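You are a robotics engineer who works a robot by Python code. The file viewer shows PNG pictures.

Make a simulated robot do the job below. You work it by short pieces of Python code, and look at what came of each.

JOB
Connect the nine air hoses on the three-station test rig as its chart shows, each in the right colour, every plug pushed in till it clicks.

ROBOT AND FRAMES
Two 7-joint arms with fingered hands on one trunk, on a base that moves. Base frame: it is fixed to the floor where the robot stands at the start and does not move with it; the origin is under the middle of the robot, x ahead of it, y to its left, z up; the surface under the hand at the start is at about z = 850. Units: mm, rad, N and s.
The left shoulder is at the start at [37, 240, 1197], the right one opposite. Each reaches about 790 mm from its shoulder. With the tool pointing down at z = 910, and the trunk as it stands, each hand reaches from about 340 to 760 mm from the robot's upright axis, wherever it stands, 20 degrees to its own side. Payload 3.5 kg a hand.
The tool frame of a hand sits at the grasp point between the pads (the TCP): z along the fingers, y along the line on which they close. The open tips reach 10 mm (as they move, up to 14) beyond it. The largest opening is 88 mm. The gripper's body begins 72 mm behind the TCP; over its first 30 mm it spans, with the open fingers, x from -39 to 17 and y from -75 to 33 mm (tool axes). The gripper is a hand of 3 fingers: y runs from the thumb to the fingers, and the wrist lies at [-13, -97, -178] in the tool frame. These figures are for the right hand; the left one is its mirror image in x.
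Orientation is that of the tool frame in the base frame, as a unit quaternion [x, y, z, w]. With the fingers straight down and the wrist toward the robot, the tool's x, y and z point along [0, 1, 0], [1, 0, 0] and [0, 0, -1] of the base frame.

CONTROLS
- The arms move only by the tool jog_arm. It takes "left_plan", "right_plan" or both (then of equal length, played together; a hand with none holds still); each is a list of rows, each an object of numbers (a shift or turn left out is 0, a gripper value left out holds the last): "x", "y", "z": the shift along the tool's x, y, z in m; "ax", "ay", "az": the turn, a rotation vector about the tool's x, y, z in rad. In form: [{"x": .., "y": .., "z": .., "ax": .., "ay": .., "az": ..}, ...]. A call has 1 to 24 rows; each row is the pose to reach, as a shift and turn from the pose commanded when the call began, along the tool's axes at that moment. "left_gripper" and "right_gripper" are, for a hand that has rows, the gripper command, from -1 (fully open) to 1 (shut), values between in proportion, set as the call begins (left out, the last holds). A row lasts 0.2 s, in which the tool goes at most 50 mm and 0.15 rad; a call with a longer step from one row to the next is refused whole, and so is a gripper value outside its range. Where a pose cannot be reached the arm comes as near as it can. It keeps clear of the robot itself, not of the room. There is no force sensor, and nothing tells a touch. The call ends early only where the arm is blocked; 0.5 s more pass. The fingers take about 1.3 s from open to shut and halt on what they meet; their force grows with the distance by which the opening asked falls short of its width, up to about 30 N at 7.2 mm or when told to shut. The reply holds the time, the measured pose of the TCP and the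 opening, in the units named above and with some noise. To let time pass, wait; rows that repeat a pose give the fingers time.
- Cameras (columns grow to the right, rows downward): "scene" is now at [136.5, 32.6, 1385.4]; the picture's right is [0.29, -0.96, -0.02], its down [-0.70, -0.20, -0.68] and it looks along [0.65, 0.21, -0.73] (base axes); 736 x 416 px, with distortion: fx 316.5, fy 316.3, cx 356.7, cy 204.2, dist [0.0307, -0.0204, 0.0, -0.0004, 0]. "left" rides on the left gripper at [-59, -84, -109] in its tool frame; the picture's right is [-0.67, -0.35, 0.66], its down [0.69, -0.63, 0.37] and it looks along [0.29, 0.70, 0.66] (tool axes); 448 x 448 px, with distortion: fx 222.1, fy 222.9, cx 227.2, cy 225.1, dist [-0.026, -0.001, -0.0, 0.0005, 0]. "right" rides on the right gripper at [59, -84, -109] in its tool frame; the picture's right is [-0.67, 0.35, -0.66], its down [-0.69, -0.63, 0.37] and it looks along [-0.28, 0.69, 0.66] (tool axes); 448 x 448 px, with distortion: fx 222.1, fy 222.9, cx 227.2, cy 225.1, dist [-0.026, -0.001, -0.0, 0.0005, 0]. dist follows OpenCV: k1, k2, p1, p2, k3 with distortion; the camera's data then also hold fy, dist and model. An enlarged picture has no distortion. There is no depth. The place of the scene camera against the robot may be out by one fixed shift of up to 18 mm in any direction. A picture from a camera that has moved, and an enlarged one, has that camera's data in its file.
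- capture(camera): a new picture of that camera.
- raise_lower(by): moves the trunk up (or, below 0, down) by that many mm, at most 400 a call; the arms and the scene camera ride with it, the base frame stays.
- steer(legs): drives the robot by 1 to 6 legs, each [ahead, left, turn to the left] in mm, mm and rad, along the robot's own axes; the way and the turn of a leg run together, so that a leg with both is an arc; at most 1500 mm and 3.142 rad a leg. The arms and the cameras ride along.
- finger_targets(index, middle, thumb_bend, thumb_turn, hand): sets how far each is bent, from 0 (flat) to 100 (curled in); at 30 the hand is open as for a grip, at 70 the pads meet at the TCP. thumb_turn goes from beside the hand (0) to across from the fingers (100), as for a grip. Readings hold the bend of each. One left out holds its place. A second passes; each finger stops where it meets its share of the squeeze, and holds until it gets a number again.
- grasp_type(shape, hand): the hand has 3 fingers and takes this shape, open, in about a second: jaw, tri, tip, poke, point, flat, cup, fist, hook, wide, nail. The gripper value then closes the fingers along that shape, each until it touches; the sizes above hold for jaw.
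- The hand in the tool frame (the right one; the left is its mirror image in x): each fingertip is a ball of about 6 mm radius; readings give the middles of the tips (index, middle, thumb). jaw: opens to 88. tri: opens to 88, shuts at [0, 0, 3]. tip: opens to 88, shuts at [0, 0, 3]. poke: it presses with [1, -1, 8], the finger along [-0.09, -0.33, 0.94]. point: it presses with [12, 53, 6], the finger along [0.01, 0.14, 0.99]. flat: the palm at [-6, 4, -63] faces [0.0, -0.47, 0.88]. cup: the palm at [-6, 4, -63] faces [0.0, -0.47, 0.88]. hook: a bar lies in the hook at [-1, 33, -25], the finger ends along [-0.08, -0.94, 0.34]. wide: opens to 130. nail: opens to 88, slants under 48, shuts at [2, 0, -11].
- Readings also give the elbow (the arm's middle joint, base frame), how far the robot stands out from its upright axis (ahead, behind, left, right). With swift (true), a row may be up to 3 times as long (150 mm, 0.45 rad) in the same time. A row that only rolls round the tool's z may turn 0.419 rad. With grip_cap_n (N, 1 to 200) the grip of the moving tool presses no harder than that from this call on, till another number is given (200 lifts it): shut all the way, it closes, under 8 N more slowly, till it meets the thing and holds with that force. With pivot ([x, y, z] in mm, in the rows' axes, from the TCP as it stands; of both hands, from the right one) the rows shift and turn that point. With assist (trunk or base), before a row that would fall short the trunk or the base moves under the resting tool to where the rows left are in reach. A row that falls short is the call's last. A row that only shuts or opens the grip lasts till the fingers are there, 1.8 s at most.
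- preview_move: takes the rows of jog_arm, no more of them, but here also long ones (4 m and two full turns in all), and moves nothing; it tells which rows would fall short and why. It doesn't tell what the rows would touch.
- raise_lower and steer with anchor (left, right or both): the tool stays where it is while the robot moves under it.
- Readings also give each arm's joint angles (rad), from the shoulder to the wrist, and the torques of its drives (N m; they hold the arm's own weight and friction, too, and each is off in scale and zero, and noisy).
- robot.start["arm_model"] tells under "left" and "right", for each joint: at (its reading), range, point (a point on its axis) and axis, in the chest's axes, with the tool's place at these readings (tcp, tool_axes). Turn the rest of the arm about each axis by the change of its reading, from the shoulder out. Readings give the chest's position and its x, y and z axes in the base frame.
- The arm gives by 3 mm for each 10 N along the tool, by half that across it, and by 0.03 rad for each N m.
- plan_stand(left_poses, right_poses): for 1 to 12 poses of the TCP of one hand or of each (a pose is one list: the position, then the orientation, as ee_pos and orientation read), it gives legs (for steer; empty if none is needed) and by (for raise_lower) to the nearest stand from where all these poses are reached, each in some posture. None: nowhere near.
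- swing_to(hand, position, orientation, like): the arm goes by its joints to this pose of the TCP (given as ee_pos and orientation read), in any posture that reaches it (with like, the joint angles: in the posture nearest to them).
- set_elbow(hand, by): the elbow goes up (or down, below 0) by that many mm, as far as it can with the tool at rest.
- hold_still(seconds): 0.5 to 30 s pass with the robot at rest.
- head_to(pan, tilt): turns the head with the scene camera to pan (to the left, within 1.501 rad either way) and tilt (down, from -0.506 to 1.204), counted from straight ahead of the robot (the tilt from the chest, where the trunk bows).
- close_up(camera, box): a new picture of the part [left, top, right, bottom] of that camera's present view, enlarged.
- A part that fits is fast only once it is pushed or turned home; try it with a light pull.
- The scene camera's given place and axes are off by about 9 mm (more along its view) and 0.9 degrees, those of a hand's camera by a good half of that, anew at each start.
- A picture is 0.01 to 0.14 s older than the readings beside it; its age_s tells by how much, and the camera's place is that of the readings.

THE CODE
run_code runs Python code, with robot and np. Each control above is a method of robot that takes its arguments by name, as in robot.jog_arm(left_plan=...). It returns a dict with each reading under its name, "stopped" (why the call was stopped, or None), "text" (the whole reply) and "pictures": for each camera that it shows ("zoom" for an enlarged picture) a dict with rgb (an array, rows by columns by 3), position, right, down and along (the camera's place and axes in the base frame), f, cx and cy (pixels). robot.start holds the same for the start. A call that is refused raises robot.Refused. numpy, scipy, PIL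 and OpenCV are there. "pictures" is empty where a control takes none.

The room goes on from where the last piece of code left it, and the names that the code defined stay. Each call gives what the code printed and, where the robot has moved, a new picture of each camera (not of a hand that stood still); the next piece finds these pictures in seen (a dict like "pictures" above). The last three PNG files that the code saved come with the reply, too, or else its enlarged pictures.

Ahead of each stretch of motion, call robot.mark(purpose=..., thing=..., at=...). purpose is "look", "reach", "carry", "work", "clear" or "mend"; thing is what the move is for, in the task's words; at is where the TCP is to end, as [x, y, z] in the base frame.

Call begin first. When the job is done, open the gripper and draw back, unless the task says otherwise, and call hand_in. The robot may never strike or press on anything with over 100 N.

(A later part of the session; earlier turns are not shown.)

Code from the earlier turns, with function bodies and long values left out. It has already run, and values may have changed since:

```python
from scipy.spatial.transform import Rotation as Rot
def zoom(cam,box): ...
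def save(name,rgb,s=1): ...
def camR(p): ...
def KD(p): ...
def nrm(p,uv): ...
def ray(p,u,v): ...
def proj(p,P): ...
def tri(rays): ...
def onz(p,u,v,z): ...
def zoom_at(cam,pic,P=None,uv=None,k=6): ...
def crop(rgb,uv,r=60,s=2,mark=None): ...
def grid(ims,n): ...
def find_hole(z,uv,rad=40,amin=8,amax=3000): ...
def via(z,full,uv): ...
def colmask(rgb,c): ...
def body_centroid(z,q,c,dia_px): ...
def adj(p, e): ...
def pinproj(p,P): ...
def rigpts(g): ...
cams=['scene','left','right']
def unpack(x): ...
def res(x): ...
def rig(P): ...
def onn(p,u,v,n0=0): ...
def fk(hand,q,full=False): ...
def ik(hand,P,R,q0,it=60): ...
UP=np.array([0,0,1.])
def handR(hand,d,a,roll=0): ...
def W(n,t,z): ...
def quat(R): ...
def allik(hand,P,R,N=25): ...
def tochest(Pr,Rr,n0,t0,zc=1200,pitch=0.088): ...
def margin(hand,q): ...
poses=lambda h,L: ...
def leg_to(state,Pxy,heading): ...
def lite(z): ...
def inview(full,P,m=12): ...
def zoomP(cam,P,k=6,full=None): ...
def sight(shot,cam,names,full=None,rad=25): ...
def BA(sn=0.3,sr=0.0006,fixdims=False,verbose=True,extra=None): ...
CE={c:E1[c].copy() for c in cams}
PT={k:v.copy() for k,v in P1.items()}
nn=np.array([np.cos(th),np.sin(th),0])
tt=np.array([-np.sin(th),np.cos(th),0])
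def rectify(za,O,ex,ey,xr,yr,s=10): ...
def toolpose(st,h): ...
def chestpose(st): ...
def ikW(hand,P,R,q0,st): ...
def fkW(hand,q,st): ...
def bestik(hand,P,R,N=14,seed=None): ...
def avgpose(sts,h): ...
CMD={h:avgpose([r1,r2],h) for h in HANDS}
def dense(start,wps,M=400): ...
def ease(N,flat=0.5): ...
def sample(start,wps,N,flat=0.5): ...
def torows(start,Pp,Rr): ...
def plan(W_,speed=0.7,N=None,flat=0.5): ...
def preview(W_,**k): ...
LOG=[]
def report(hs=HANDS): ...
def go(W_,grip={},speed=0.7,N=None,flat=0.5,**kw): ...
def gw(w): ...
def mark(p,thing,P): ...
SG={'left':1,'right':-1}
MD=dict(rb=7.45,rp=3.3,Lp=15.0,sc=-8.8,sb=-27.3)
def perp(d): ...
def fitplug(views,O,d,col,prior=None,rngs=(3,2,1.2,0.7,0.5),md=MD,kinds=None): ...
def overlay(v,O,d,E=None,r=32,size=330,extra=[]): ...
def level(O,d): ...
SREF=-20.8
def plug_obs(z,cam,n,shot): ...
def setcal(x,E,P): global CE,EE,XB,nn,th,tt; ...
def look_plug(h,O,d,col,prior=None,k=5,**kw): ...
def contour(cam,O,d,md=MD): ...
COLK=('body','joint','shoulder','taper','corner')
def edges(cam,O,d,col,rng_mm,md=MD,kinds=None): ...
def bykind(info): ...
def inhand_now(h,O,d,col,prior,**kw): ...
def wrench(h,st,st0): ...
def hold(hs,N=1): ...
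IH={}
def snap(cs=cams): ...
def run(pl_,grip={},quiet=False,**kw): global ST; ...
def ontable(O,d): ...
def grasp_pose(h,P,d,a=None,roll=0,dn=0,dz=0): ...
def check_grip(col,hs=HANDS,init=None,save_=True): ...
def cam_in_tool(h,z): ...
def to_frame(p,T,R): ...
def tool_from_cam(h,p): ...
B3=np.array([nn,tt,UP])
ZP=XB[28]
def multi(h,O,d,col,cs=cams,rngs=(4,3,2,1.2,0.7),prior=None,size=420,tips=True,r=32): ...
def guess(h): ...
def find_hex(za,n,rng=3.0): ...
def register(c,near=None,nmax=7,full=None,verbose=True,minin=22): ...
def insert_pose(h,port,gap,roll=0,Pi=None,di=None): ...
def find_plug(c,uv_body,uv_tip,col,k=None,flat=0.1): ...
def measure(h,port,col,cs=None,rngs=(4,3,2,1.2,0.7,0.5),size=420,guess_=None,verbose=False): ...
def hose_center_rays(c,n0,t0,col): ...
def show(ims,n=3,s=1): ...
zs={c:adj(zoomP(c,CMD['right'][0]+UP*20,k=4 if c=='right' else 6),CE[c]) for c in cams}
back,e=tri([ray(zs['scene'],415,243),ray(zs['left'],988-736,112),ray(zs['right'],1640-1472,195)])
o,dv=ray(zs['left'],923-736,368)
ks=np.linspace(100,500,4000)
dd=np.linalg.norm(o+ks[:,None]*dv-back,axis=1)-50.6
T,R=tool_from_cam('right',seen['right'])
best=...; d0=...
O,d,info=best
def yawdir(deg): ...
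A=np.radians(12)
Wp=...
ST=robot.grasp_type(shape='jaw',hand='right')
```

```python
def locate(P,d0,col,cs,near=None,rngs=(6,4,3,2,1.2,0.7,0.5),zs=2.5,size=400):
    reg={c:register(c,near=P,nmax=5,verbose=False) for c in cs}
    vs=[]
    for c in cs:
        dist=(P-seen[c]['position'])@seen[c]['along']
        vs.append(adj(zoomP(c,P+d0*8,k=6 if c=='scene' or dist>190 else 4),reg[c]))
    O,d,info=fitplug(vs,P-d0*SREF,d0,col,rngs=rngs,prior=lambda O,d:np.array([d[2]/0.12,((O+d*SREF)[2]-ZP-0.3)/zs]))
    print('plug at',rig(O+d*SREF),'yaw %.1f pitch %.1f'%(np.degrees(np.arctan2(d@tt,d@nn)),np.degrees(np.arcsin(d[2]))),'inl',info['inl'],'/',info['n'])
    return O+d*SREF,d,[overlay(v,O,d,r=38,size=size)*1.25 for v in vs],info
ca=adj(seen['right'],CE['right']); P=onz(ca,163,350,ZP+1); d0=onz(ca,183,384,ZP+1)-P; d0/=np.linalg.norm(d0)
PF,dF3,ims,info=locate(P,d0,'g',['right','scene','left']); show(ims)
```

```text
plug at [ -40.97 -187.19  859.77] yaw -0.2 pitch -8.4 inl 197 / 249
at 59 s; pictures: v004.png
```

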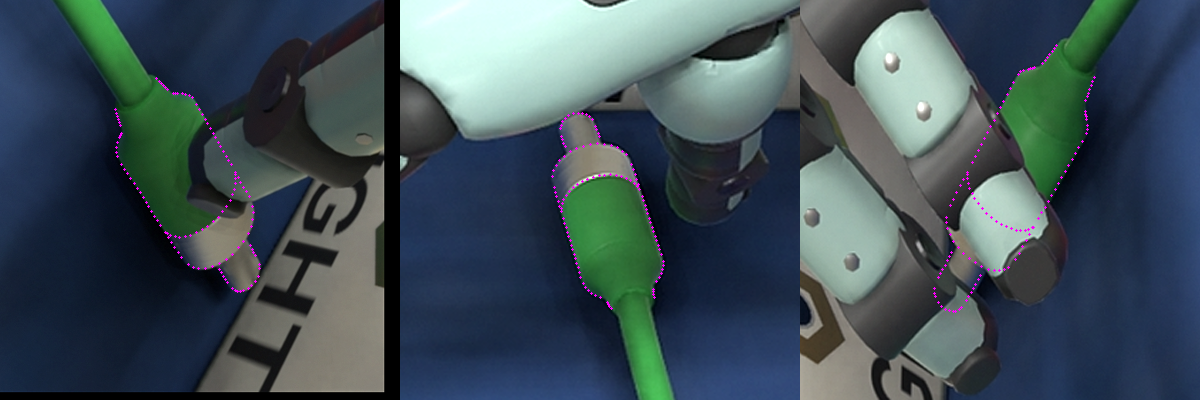

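```python
def grip_pose(h,P,d,a,zt=2.0,s=-19.8,roll=0):
    R=handR(h,d,a,roll); return P+d*(s-SREF)-R@np.array([0,0,zt]),R
g=grip_pose('right',PF,dF3,np.radians(14.5))
g=(g[0]-UP*0.9,g[1])
go({'right':[(g[0]+UP*24,g[1]),g]},grip={'right':gw(28)},N=8)
def tips_vs_plug(h,P,d):
    T,R=toolreg(h); tp=T+np.array(ST[h+'_fingertips'])@R.T
    up=-R[:,2]+d*(d@R[:,2]); up/=np.linalg.norm(up); side=np.cross(d,up); side*=np.sign(side@R[:,1])
    print('   in tool',(P-T)@R,d@R,'| tips (s,side,above):',[tuple(float(round(x,1)) for x in ((q-P)@d+SREF,(q-P)@side,(q-P)@up)) for q in tp],'heights',(tp[:,2]-849.1).round(1))
    IH[h]=((P-T)@R,d@R)
REG={}
_register=register
def register(c,**k):
    REG[c]=(_register(c,**k),seen[c]['position'].copy()); return REG[c][0]
def toolreg(h):
    e=REG[h][0] if h in REG and np.allclose(REG[h][1],seen[h]['position']) else CE[h]
    ca=adj(seen[h],e); ct=cam_in_tool(h,seen[h]); R=camR(ca)@camR(ct).T; U,_,Vt=np.linalg.svd(R); R=U@Vt; return ca['position']-R@ct['position'],R
PF,dF3,ims,info=locate(PF,dF3,'g',['right','scene'],rngs=(3,2,1.2,0.7,0.5)); tips_vs_plug('right',PF,dF3); show(ims)
print(*wrench('right',ST,LOG[-2]))
```

```text
right at [ -40.5 -187.6  862.4] off [-0.3 -0.4  1.7] [0.2 0.2 0.2] w 29.9 q [ 0.9   0.71 -0.7   1.18  2.01 -1.44 -0.86] elbow [-316. -387. 1063.]
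plug at [ -41.2  -187.22  859.8 ] yaw -0.4 pitch -9.3 inl 128 / 150
   in tool [0.83 0.77 1.  ] [-0.97 -0.01  0.26] | tips (s,side,above): [(-25.0, 18.9, -2.6), (-10.9, 19.6, 0.4), (-19.2, -21.3, -0.3)] heights [ 8.9  9.6 10. ]
[ 3.69  1.19 -0.44] [-0.07  0.73  0.5 ]
at 61 s; pictures: scene, right, v005.png
```

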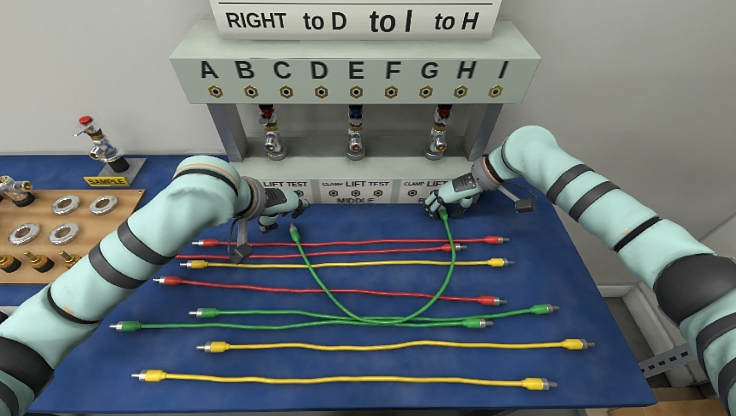

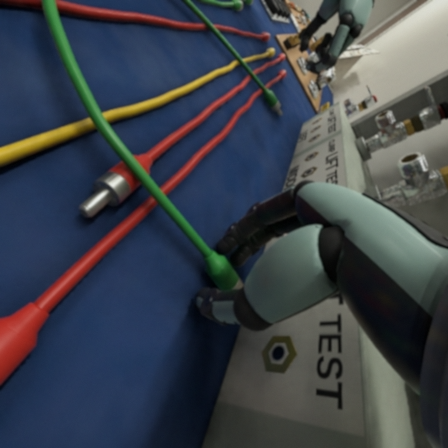

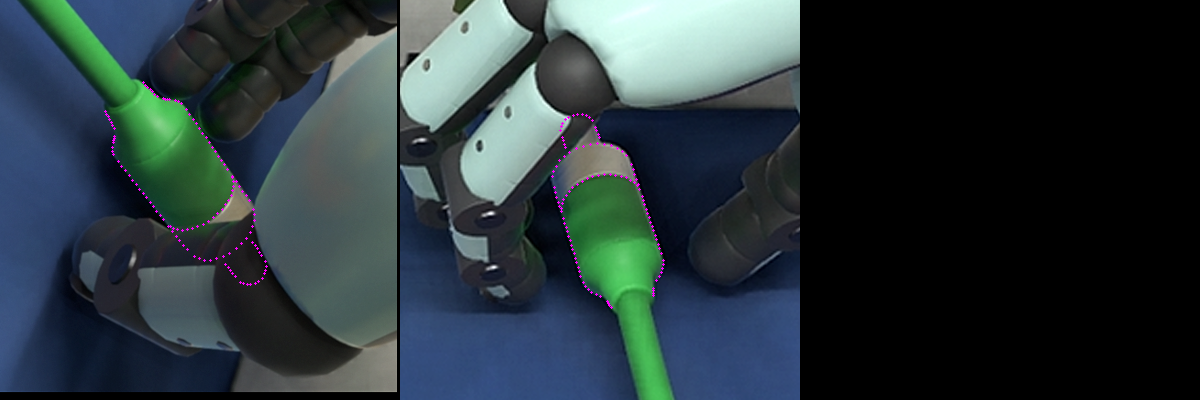

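```python
def held(h,col,cs=None,rngs=(4,3,2,1.2,0.7,0.5),size=400):
    cs=cs or [h,'scene']; O0,d0=guess(h); reg={c:register(c,near=O0,nmax=5,verbose=False) for c in cs}
    T,R=toolreg(h); O0=T+R@(IH[h][0]-IH[h][1]*SREF); d0=R@IH[h][1]
    vs=[adj(zoomP(c,O0-d0*8,k=4 if c==h else 6),reg[c]) for c in cs]
    O,d,info=fitplug(vs,O0,d0,col,rngs=rngs,prior=lambda O,d:np.r_[(O-O0)/5,(d-d0)/0.12])
    k=0; per=[]
    for E_,_ in info['E']: per.append(int((abs(info['r'][k:k+len(E_)])<0.2).sum())); k+=len(E_)
    print(h,'holds at',rig(O+d*SREF),'yaw %.1f pitch %.1f'%(np.degrees(np.arctan2(d@tt,d@nn)),np.degrees(np.arcsin(d[2]))),'inl',per,'w',ST[h+'_width'])
    tips_vs_plug(h,O+d*SREF,d)
    return O,d,[overlay(v,O,d,size=size)*1.35 for v in vs]
run(hold(['right']),grip={'right':1},grip_cap_n=20)
O,d,i1=held('right','g')
mark('carry','first green hose, to MIDDLE TEST',PT['MT']-nn*21)
go({'right':[(CMD['right'][0]+UP*26-nn*6,CMD['right'][1])]},N=4)
O,d,i2=held('right','g'); show(i1+i2,2)
```

```text
right at [ -40.4 -187.8  862. ] off [-0.2 -0.6  1.3] [0.2 0.1 0.2] w 10.4 q [ 0.9   0.71 -0.7   1.18  2.01 -1.44 -0.87] elbow [-316. -387. 1063.]
right holds at [ -40.93 -188.76  861.68] yaw -1.8 pitch -12.7 inl [32, 46] w 10.4
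   in tool [ 0.43 -0.55 -1.25] [-0.95 -0.03  0.32] | tips (s,side,above): [(-24.4, 9.1, -5.6), (-10.6, 10.8, -0.8), (-20.1, -10.6, -3.3)] heights [8.  9.6 9.1]
right at [ -46.5 -188.   887.2] off [-0.3 -0.8  0.5] [0.2 0.1 0.1] w 10.4 q [ 0.91  0.76 -0.7   1.27  2.04 -1.46 -0.78] elbow [-321. -395. 1072.]
right holds at [ -46.49 -188.16  888.39] yaw -1.5 pitch -12.7 inl [30, 45] w 10.4
   in tool [ 0.37 -0.92 -1.33] [-0.95 -0.02  0.32] | tips (s,side,above): [(-23.6, 8.0, -5.1), (-10.6, 11.2, -0.9), (-19.4, -10.5, -3.6)] heights [35.  36.2 35.4]
at 64 s; pictures: scene, right, v006.png
```

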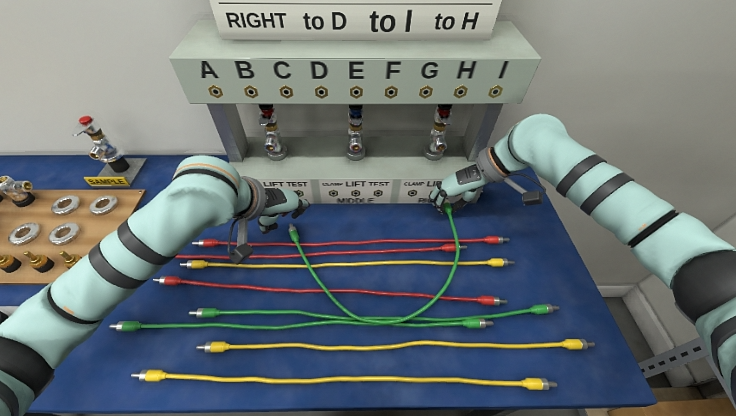

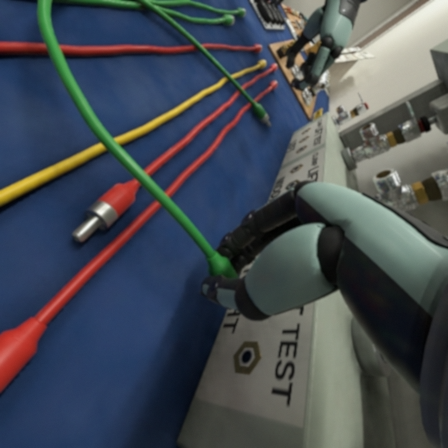

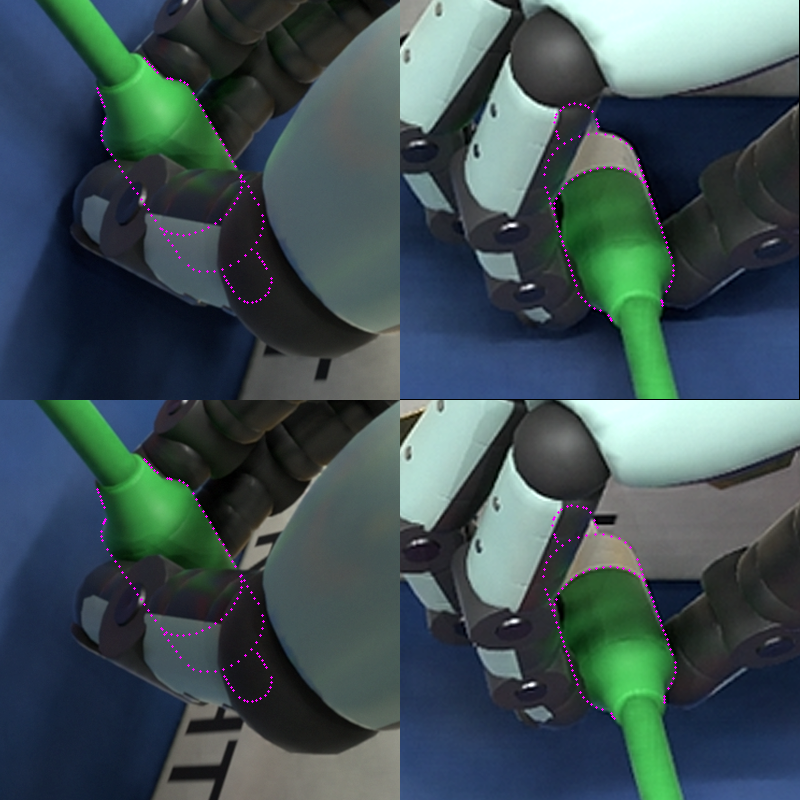

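```python
pre_=insert_pose('right','MT',23)
go({'right':[(pre_[0]-nn*8-tt*40+UP*3,pre_[1]),pre_]},speed=0.5)
def measure(h,port,col,cs=None,**k):
    O,d,ims=held(h,col,cs,**k); tip=B3@(O+d*MD['Lp']-PT[port]); col_=B3@(O-PT[port]); T,R=toolreg(h)
    print('   %s tip'%port,tip,'collar',col_,'| tcp off',B3@(T-CMD[h][0]))
    return dict(O=O,d=d,T=T,R=R,ims=ims)
M=measure('right','MT','g',cs=cams); show(M['ims'])
```

```text
right at [-42.3 -46.7 885. ] off [0.5 0.4 1.2] [ 0.   0.2 -0.1] w 10.5 q [ 0.94  0.55 -0.79  1.41  1.59 -1.2  -0.63] elbow [-302. -338. 1045.]
right holds at [-43.28 -47.83 885.97] yaw 1.1 pitch -1.1 inl [29, 21, 25] w 10.5
   in tool [ 0.3  -1.27 -2.22] [-0.94 -0.01  0.33] | tips (s,side,above): [(-23.2, 8.4, -6.0), (-10.2, 11.3, -1.6), (-19.8, -10.2, -4.0)] heights [31.  35.2 32.8]
   MT tip [-7.79  0.85  0.4 ] collar [-22.49   0.57   0.68] | tcp off [0.42 0.53 0.2 ]
at 66 s; pictures: scene, right, v007.png
```

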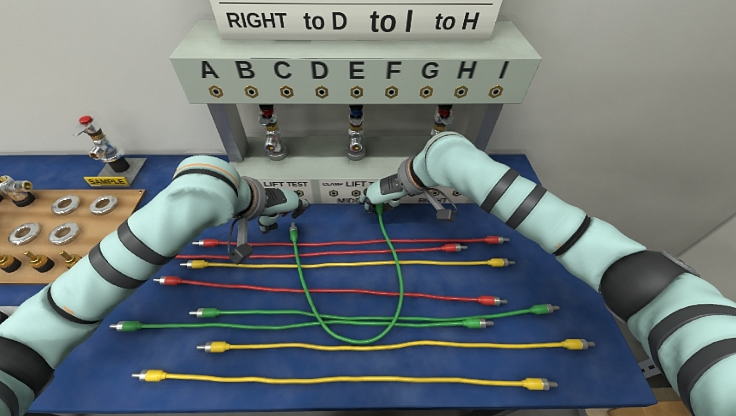

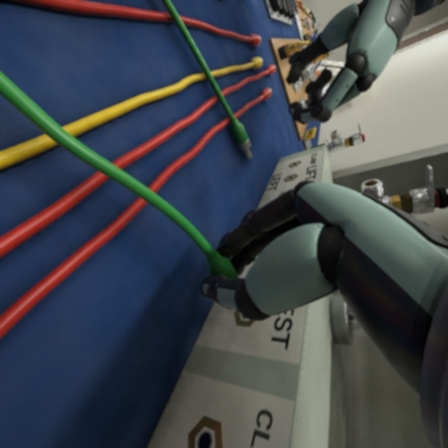

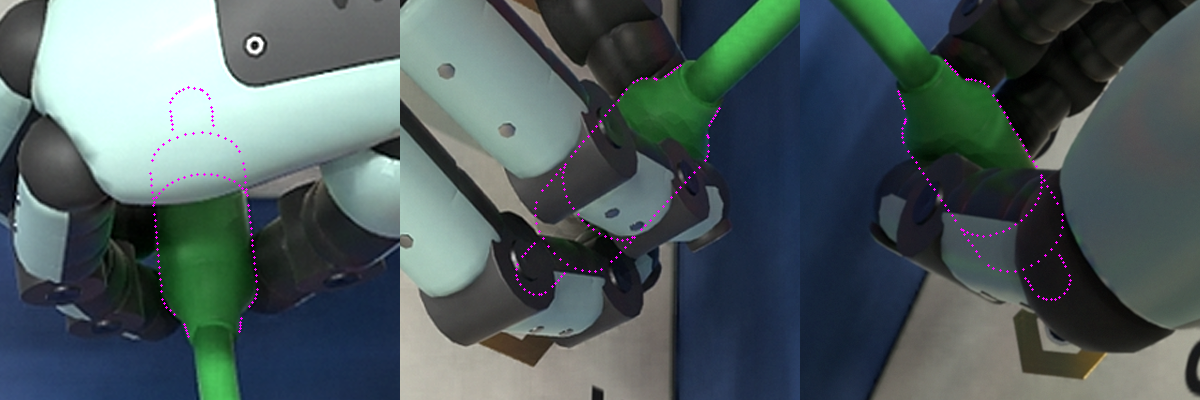

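```python
def advance(h,port,M,gap,N=None,lat=1.0,turn=True):
    """move so that the collar ends gap mm before the face; sideways error is taken out first"""
    O,d=M['O'],M['d']; tip=O+d*MD['Lp']; T0,R0=CMD[h]
    ax=np.cross(d,nn)*(1 if turn else 0); Q=Rot.from_rotvec(ax).as_matrix()
    e=PT[port]-tip; el=(e-nn*(e@nn))*lat; fw=e@nn+MD['Lp']+0.3-gap
    T1=T0+(np.eye(3)-Q)@(tip-M['T'])+el; R1=Q@R0; free=max(0.5,min(fw,e@nn)-3)
    if N is None: N=int(np.clip(np.ceil(fw/4.5),2,8))
    if e@nn>3:
        return go({h:[(T1+nn*free,R1),(T1+nn*fw,R1)]},N=N,flat=0.7)
    return go({h:[(T1+nn*fw,R1)]},N=N,flat=0.7)
mark('work','push the green plug into MIDDLE TEST',PT['MT']-nn*21)
S_pre=LOG[-1]
advance('right','MT',M,6)
print('force',*wrench('right',ST,S_pre))
M=measure('right','MT','g',cs=cams); show(M['ims'])
```

```text
right at [-27.9 -46.6 883.6] off [-2.   0.6  0.9] [0.  0.1 0.3] w 11.1 q [ 0.96  0.52 -0.78  1.35  1.57 -1.17 -0.67] elbow [-295. -330. 1048.]
force [-8.93 -0.63 -0.03] [ 0.28 -0.78 -0.44]
right holds at [-29.94 -47.31 886.58] yaw -1.8 pitch -0.4 inl [23, 17, 23] w 11.1
   in tool [-0.01 -0.59 -3.33] [-0.94 -0.04  0.34] | tips (s,side,above): [(-23.8, 7.6, -6.8), (-11.4, 10.9, -1.3), (-21.1, -9.6, -4.7)] heights [30.9 36.3 32.6]
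   MT tip [ 5.54 -0.44  1.45] collar [-9.15  0.03  1.55] | tcp off [-2.93  0.53  0.75]
at 67 s; pictures: scene, right, v008.png
```

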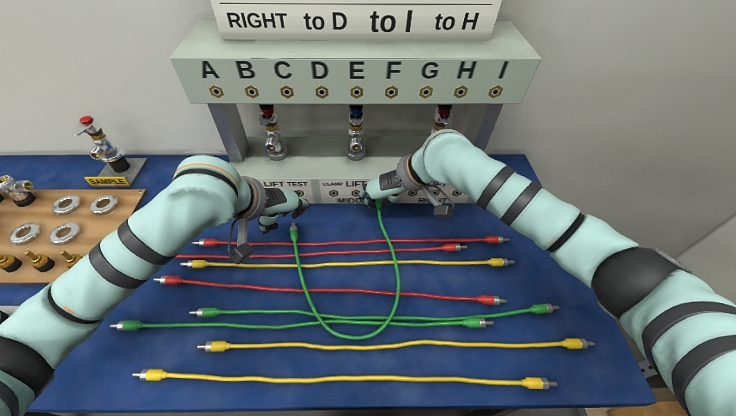

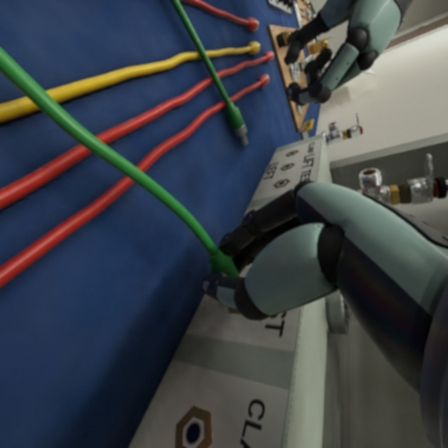

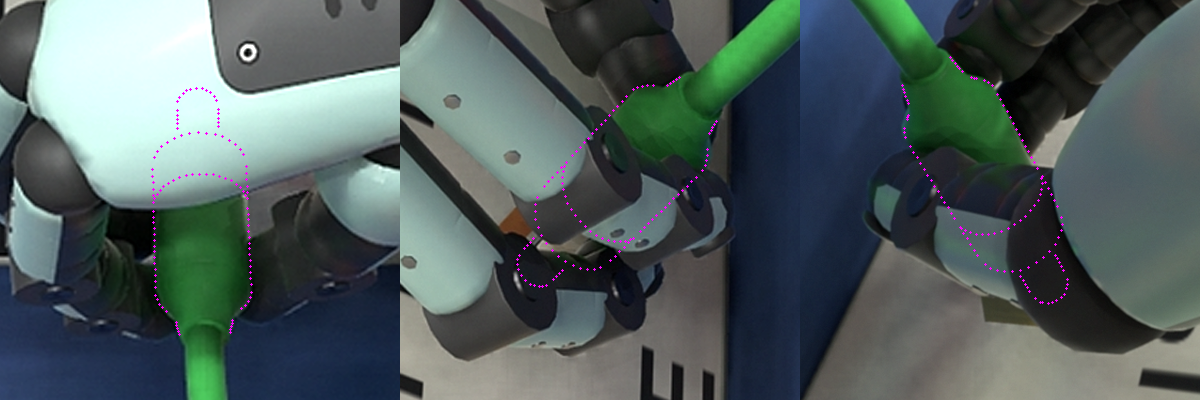

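```python
go({'right':[(CMD['right'][0]+nn*9-UP*0.7,CMD['right'][1])]},N=4,flat=0.8)
print('force',*wrench('right',ST,S_pre),ST['chest position'])
M=measure('right','MT','g',cs=cams); show(M['ims'])
```

```text
right at [-22.2 -47.7 881.6] off [-5.3 -0.4 -0.4] [0.  0.3 0.3] w 10.1 q [ 0.97  0.5  -0.78  1.3   1.59 -1.17 -0.71] elbow [-297. -323. 1049.]
force [-12.55   1.89  -2.53] [-0.01 -0.44 -0.24] [91.6, 0.6, 1199.6]
right holds at [-25.74 -47.09 885.57] yaw -1.2 pitch -0.8 inl [22, 25, 35] w 10.1
   in tool [ 2.34  0.09 -4.97] [-0.94 -0.03  0.35] | tips (s,side,above): [(-22.2, 7.1, -7.5), (-6.9, 10.2, -1.6), (-18.8, -8.9, -6.6)] heights [29.1 34.8 29.7]
   MT tip [9.74 0.16 0.19] collar [-4.95  0.47  0.39] | tcp off [-4.97  0.11 -0.32]
at 69 s; pictures: scene, right, v009.png
```

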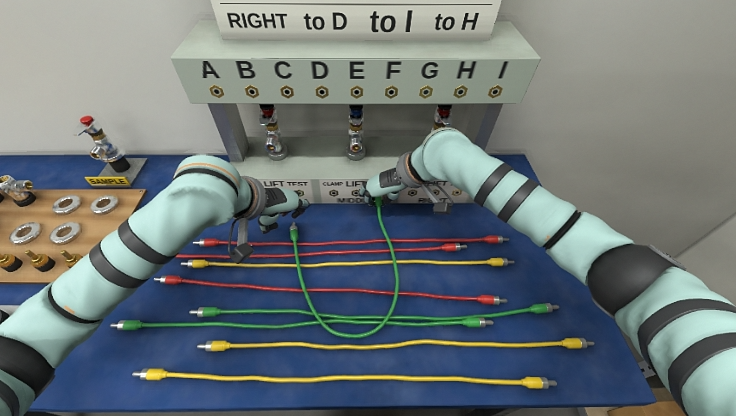

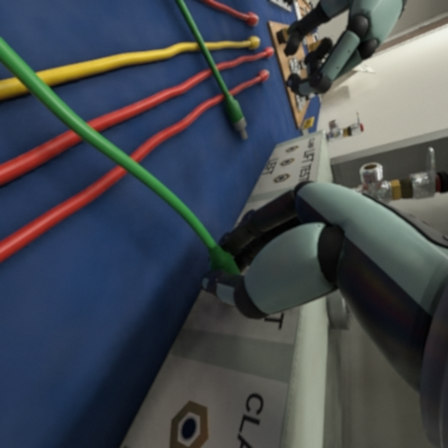

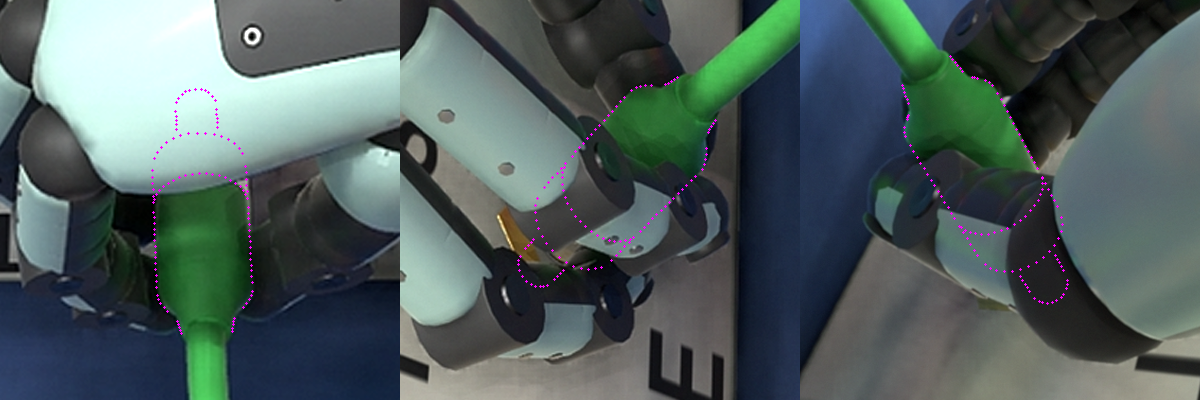

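```python
pl_=plan({'right':[(CMD['right'][0]+nn*6.5,CMD['right'][1])]},N=3,flat=0.8)
pl_['right']=(np.r_[[CMD['right'][0]]*2,pl_['right'][0]],np.r_[[CMD['right'][1]]*2,pl_['right'][1]])
run(pl_,grip={'right':1},grip_cap_n=30)
print('force',*wrench('right',ST,S_pre),ST['chest position'])
M=measure('right','MT','g',cs=cams); show(M['ims'])
```

```text
right at [-16.2 -49.8 877.6] off [-5.8 -2.6 -4.4] [-0.2  0.3  0.4] w 6.5 q [ 0.98  0.49 -0.78  1.26  1.6  -1.17 -0.74] elbow [-292. -315. 1050.]
force [-20.85  -4.06 -12.39] [ 0.48 -0.95 -0.32] [91.6, -1.7, 1200.6]
right holds at [-20.28 -47.33 882.37] yaw -4.4 pitch -10.5 inl [19, 2, 12] w 6.5
   in tool [ 2.38  2.17 -6.16] [-0.86 -0.09  0.5 ] | tips (s,side,above): [(-20.2, 1.8, -9.1), (-7.8, 6.5, -2.9), (-19.7, -6.3, -6.8)] heights [24.3 28.3 26.2]
   MT tip [14.52 -1.98 -9.02] collar [ 0.11 -0.88 -6.33] | tcp off [-5.56 -2.22 -4.64]
at 70 s; pictures: scene, right, v010.png
```

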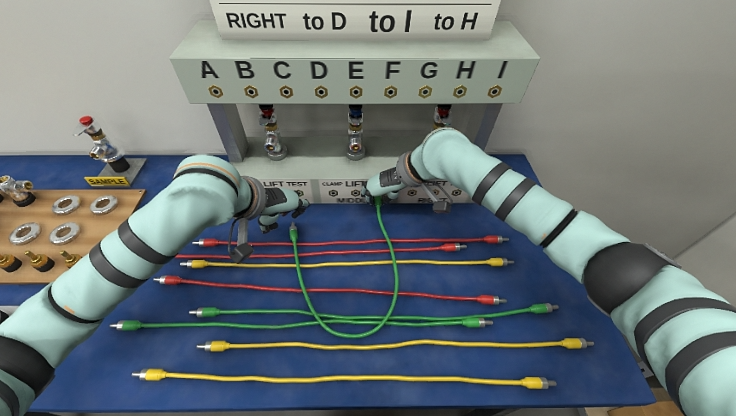

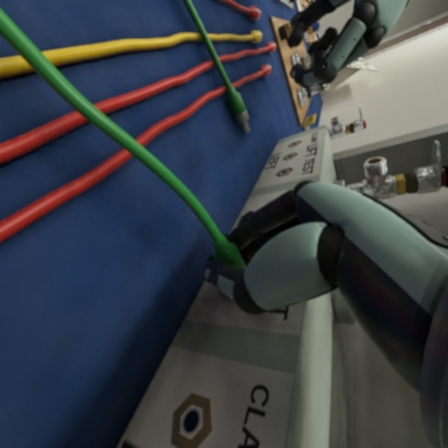

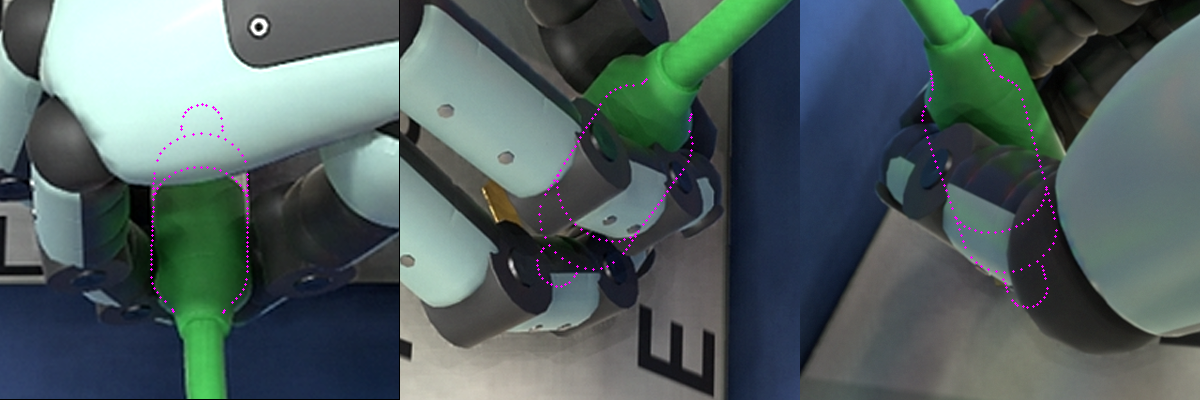

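```python
def seat(port,col,cs,gaps=(0,2,4,6,9),size=400,r=32,reg=None):
    reg=reg or {c:register(c,near=PT[port],nmax=5,verbose=False) for c in cs}; vs=[]
    for c in cs:
        P=PT[port]-nn*16; dist=(P-seen[c]['position'])@seen[c]['along']
        vs.append(adj(zoomP(c,P,k=6 if c=='scene' or dist>190 else 4),reg[c]))
    best=None
    for g_ in gaps:
        O,d,info=fitplug(vs,PT[port]+nn*(0.3-g_),nn,col,rngs=(1.5,1.0,0.7,0.5),kinds=COLK+('collar',),prior=lambda O,d:np.r_[(B3@(O+d*3-PT[port]))[1:]/0.4,(B3@d)[1:]/0.04])
        if best is None or info['inl']>best[2]['inl']: best=(O,d,info)
    O,d,info=best; k=0; per=[]
    for E_,_ in info['E']: per.append(int((abs(info['r'][k:k+len(E_)])<0.2).sum())); k+=len(E_)
    c_=B3@(O-PT[port]); print('SEAT',port,'gap %.2f'%(0.3-c_[0]),'side',c_[1:],'yaw,pitch',np.degrees(np.arcsin((B3@d)[1:])).round(1),'inl',per)
    return 0.3-c_[0],O,d,[overlay(v,O,d,size=size,r=r)*1.35 for v in vs],per
gap,O,d,ims,per=seat('MT','g',cams); show(ims); tips_vs_plug('right',O+d*SREF,d)
```

```text
SEAT MT gap 4.96 side [0.23 0.49] yaw,pitch [-1.7 -2.4] inl [29, 25, 37]
   in tool [  5.92   2.39 -11.53] [-0.93 -0.04  0.37] | tips (s,side,above): [(-16.1, 2.0, -12.7), (-2.8, 5.9, -8.2), (-15.7, -6.3, -10.7)] heights [24.3 28.3 26.2]
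at 70 s; pictures: v011.png
```

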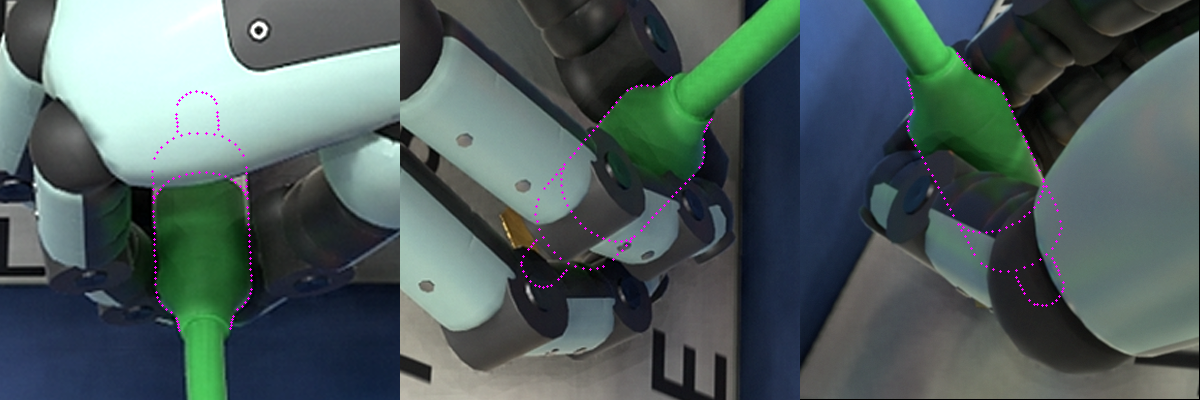

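```python
mark('work','press the green plug home in MIDDLE TEST',PT['MT']-nn*38)
Pref=PT['MT']+nn*(0.3-gap+SREF)
g=grip_pose('right',Pref,nn,np.radians(18),zt=3.2,s=-33.0)
pl_=plan({'right':[(CMD['right'][0]-nn*7+UP*1.0,CMD['right'][1]),(g[0]+UP*0.5,g[1])]},N=4)
pl_['right']=(np.r_[[CMD['right'][0]-nn*4],pl_['right'][0][1:],[pl_['right'][0][-1]]],np.r_[[CMD['right'][1]],pl_['right'][1][1:],[pl_['right'][1][-1]]])
run(pl_,grip={'right':gw(25)})
gap,O,d,ims,per=seat('MT','g',cams); show(ims); tips_vs_plug('right',O+d*SREF,d); S_pre=LOG[-1]
```

```text
right at [-38.7 -49.3 888.5] off [-0.  -1.3  0.1] [ 0.   0.1 -0. ] w 23.7 q [ 0.95  0.55 -0.79  1.41  1.59 -1.2  -0.6 ] elbow [-301. -338. 1049.]
SEAT MT gap 5.22 side [-0.33 -0.15] yaw,pitch [ 0.6 -0.5] inl [26, 14, 24]
   in tool [-12.17   0.21   7.59] [-0.95  0.01  0.31] | tips (s,side,above): [(-38.9, 17.7, -0.4), (-25.0, 18.4, 3.1), (-34.7, -19.3, -0.1)] heights [35.5 38.9 35.9]
at 72 s; pictures: scene, right, v012.png
```

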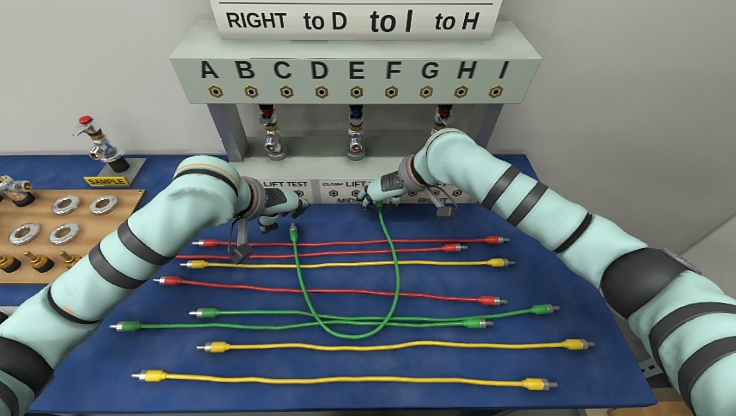

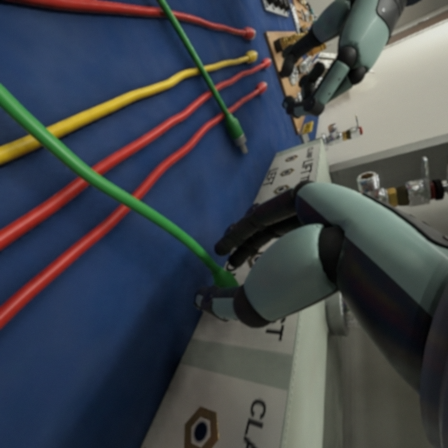

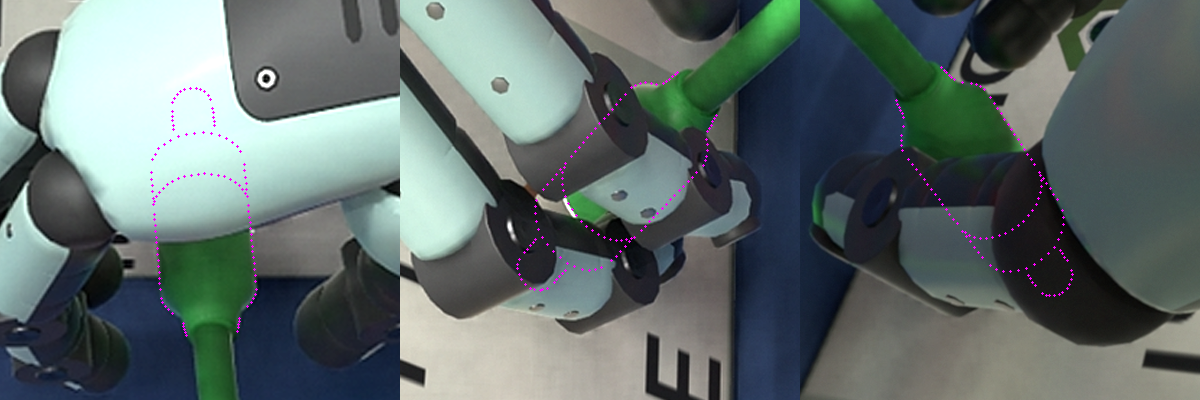

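```python
go({'right':[(CMD['right'][0]+tt*0.7-UP*0.6,CMD['right'][1])]},N=2,grip={'right':1},grip_cap_n=22)
go({'right':[(CMD['right'][0]+nn*10,CMD['right'][1])]},N=4,flat=0.8)
print('force',*wrench('right',ST,S_pre),ST['chest position'])
gap,O,d,ims,per=seat('MT','g',cams); show(ims); tips_vs_plug('right',O+d*SREF,d)
```

```text
right at [-40.4 -48.5 888.6] off [-1.7 -1.2  0.8] [ 0.1 -0.1 -0. ] w 3.4 q [ 0.95  0.55 -0.79  1.41  1.58 -1.2  -0.61] elbow [-301. -339. 1050.]
right at [-34.  -47.1 888.9] off [-5.3  0.2  1.1] [-0.1  0.1  0.2] w 2.5 q [ 0.97  0.52 -0.79  1.35  1.61 -1.2  -0.64] elbow [-295. -331. 1051.]
force [-14.05  -2.07   0.55] [ 0.15 -0.02  0.  ] [92.1, -0.5, 1199.9]
SEAT MT gap -0.36 side [ 0.11 -0.07] yaw,pitch [-2.6  1.5] inl [6, 9, 17]
   in tool [-11.48   0.24   8.51] [-0.96 -0.05  0.28] | tips (s,side,above): [(-38.8, 5.7, -0.1), (-25.1, 9.6, 3.5), (-33.3, -8.4, 3.2)] heights [34.7 38.7 37.9]
at 74 s; pictures: scene, right, v013.png
```

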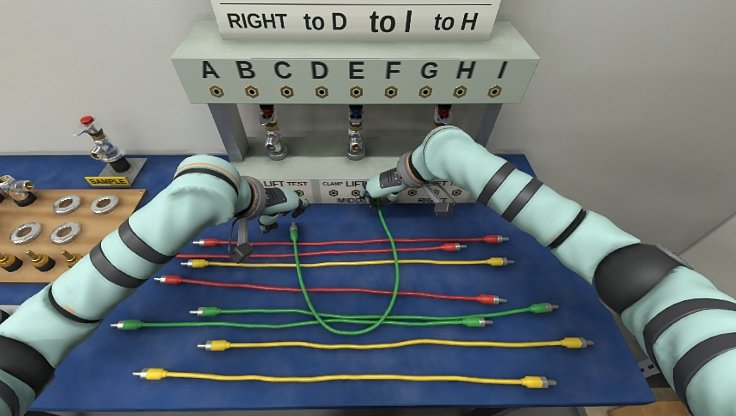

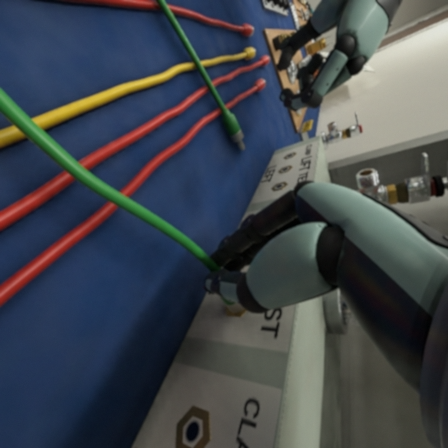

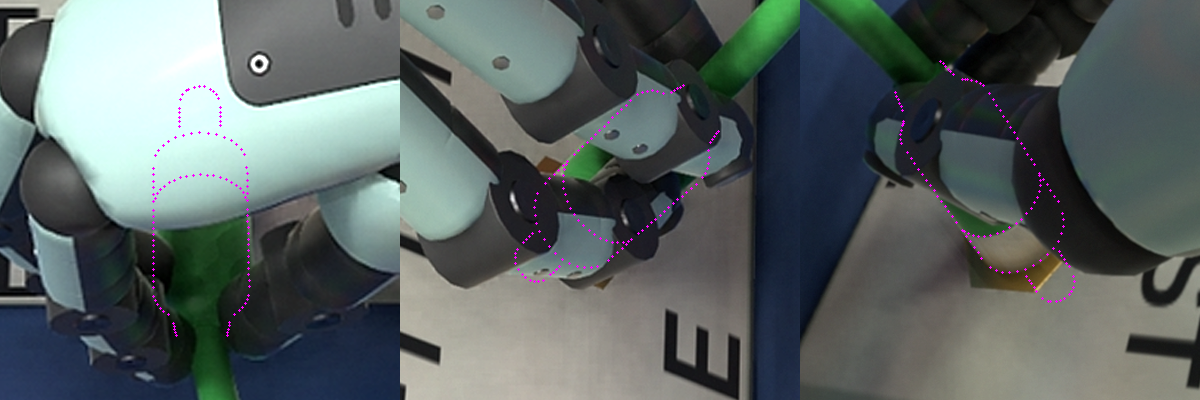

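```python
go({'right':[(CMD['right'][0]-nn*9.5,CMD['right'][1])]},N=3,flat=0.8)
print('force',*wrench('right',ST,S_pre),ST['chest position'])
gap,O,d,ims,per=seat('MT','g',cams); show(ims); tips_vs_plug('right',O+d*SREF,d)
```

```text
right at [-35.3 -47.6 888.7] off [ 2.8 -0.3  0.9] [ 0.  -0.1 -0.1] w 2.5 q [ 0.96  0.54 -0.79  1.4   1.58 -1.2  -0.61] elbow [-297. -335. 1051.]
force [ 5.1  -1.28  3.03] [ 0.05 -0.02  0.07] [94.2, 1.9, 1199.7]
SEAT MT gap -0.28 side [ 0.1 -0.3] yaw,pitch [-1.4  1.7] inl [5, 10, 18]
   in tool [-13.47   0.45   8.89] [-0.96 -0.02  0.28] | tips (s,side,above): [(-39.0, 6.4, -0.6), (-26.9, 9.4, 3.4), (-34.4, -8.0, 3.2)] heights [33.8 38.2 37.6]
at 75 s; pictures: scene, v014.png
```

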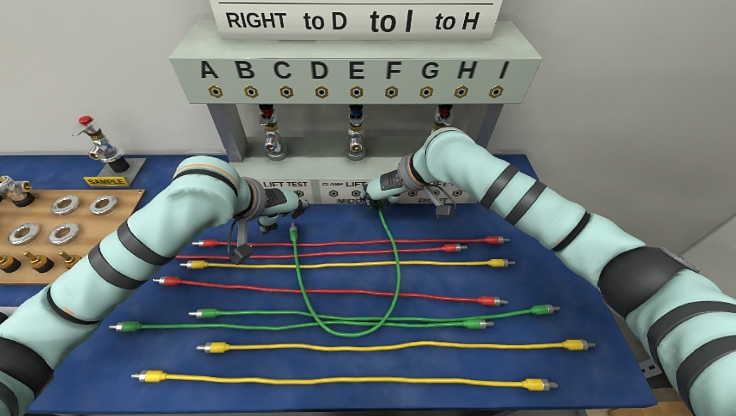

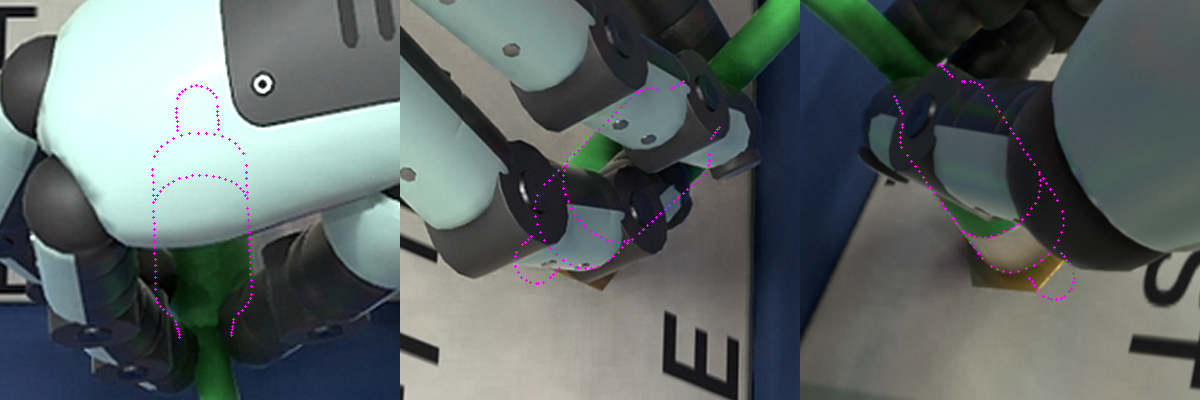

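```python
mark('clear','green plug in MIDDLE TEST',W(-100,-215,935))
T0,R0=CMD['right']
pl_=plan({'right':[(T0+nn*1+UP*4,R0),(T0-nn*8+UP*32,R0),(W(-95,-215,935),handR('right',yawdir(-35),A))]},N=9)
pl_['right']=(np.r_[[T0+nn*2.5],pl_['right'][0]],np.r_[[R0],pl_['right'][1]])
run(pl_,grip={'right':gw(28)})
mark('reach','left plug of the first green hose',W(-82,118,860))
ST=robot.grasp_type(shape='jaw',hand='left'); snap()
gap,O,d,i1,per=seat('MT','g',['scene','right'])
ca=adj(seen['scene'],CE['scene']); P=onz(ca,294,235,ZP+2)
PF,dF3,i2,info=locate(P,nn,'g',cams); show(i1+i2)
```

```text
right at [ -96.  -215.6  934.8] off [-1.  -0.6 -0.2] [ 0.2  0.2 -0.2] w 26.9 q [ 0.7   1.04 -0.63  1.92  1.44 -1.22  0.15] elbow [-388. -471. 1084.]
SEAT MT gap 0.45 side [-0.02  0.11] yaw,pitch [ 0.1 -0.6] inl [66, 62]
plug at [-91.72 125.69 857.48] yaw 11.6 pitch -2.5 inl 245 / 298
at 79 s; pictures: scene, right, left, v015.png
```

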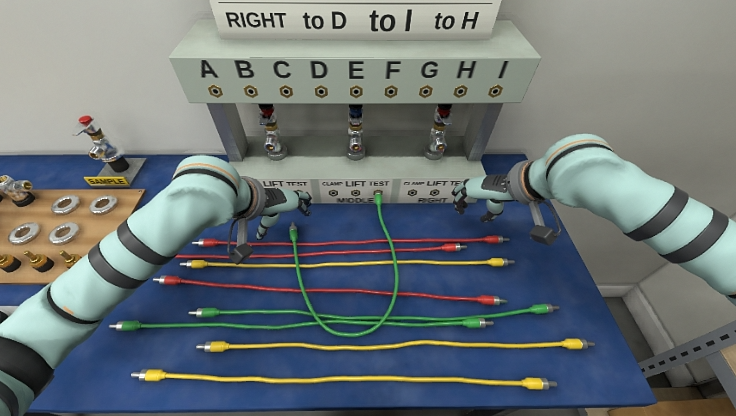

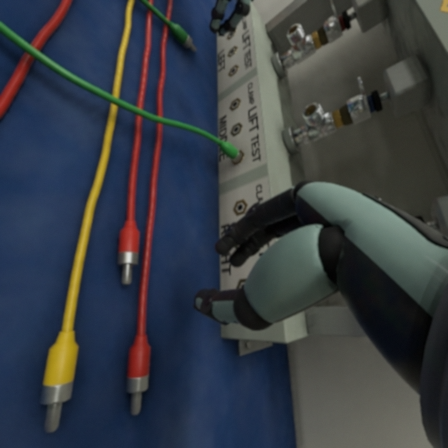

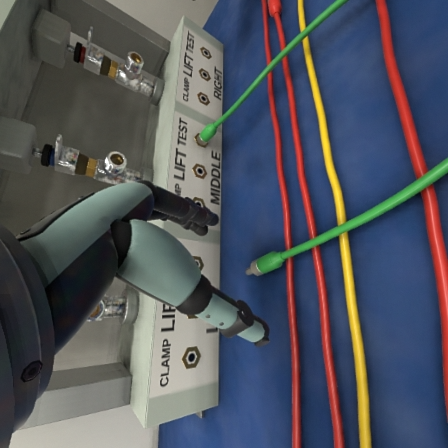

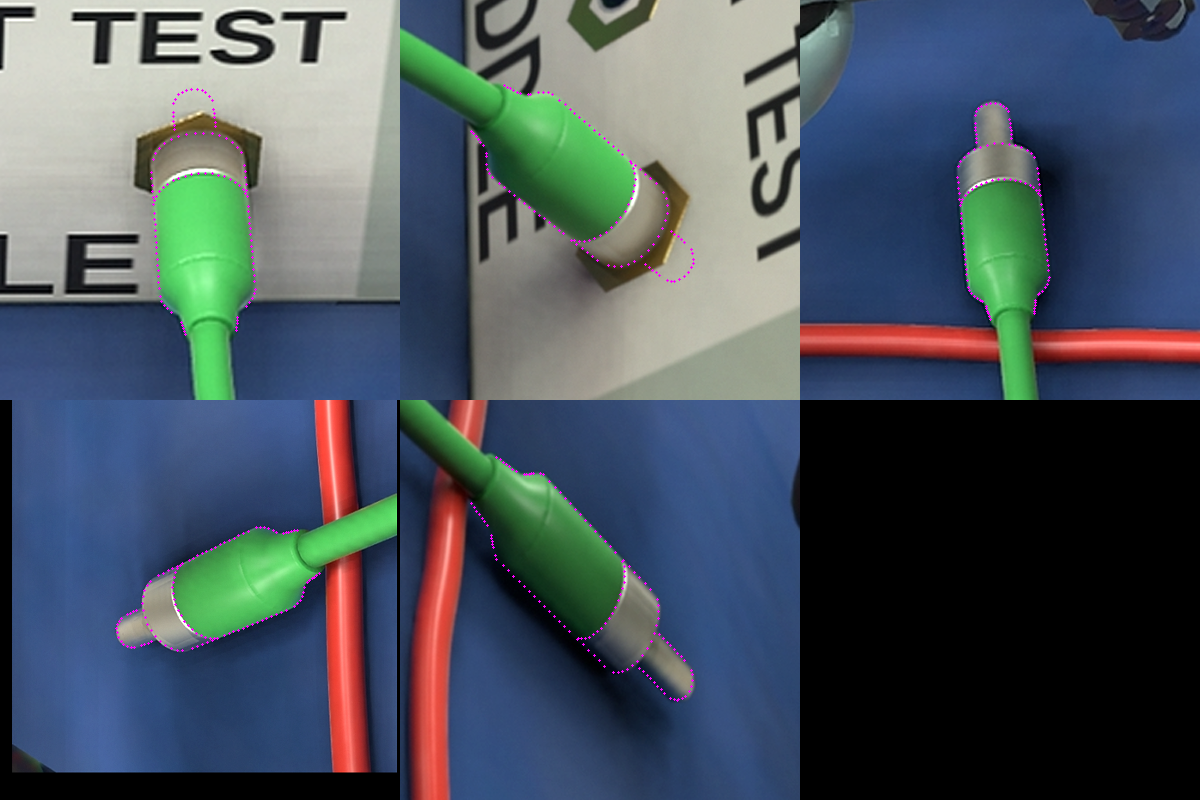

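```python
TIP0={'left':np.array([[-4.8,20,3.9],[9.4,20,3.4],[0,-20.5,2.3]]),'right':np.array([[4.8,20,3.2],[-8.8,20,3.1],[0.2,-21,2.5]])}
WT=np.array([0.32,0.18,0.5]); ZTAB=849.1
def pick_pose(h,P,d,a=np.radians(14),e=0.7,s=-20.0,rho=None,press=1.2):
    if rho is None: rho=np.radians(4.0 if h=='left' else 3.0)
    R=handR(h,d,a,-SG[h]*rho); up=UP-d*d[2]; up/=np.linalg.norm(up); side=np.cross(d,up)
    tp=TIP0[h]*[1,0.67,1]@R.T; c=WT@tp
    T=P+d*(s-SREF)+up*e-c
    low=((T+tp)[:,2]-ZTAB).min()
    if low<7.0: T=T+UP*(7.0-low)
    return T-UP*press,R
def grip_state(h,P,d,verbose=True):
    T,R=toolreg(h); tp=T+np.array(ST[h+'_fingertips'])@R.T
    up=-R[:,2]+d*(d@R[:,2]); up/=np.linalg.norm(up); side=np.cross(d,up); side*=np.sign(side@R[:,1])
    L=np.array([((q-P)@d+SREF,(q-P)@side,(q-P)@up) for q in tp]); IH[h]=((P-T)@R,d@R)
    if verbose: print('   in tool',IH[h][0].round(1),IH[h][1],'| s',L[:,0].round(1),'side',L[:,1].round(1),'above',L[:,2].round(1),'e=%.1f'%(WT@L[:,2]),'heights',(tp[:,2]-ZTAB).round(1))
    return L,side,up
tips_vs_plug=grip_state
g=pick_pose('left',PF,dF3)
go({'left':[(g[0]+UP*24,g[1]),g]},grip={'left':gw(28)},N=9)
PF,dF3,ims,info=locate(PF,dF3,'g',cams,rngs=(3,2,1.2,0.7,0.5)); L,side,up=grip_state('left',PF,dF3); show(ims)
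```

```text
left at [-91.7 125.4 862.1] off [-0.  -0.3  2.2] [-0.1 -0.1  0.1] w 28.3 q [ 0.6   0.63 -0.51  1.66  1.52 -1.32 -0.44] elbow [-377.  385.  995.]
plug at [-91.9  125.13 857.58] yaw 9.0 pitch -3.1 inl 151 / 191
   in tool [-0.9 -0.2  4.2] [0.97 0.04 0.26] | s [-24.5 -10.1 -21.5] side [ 20.9  19.8 -20.5] above [0.3 4.3 2.1] e=1.9 heights [10.3 13.4  9.3]
at 81 s; pictures: scene, left, v016.png
```

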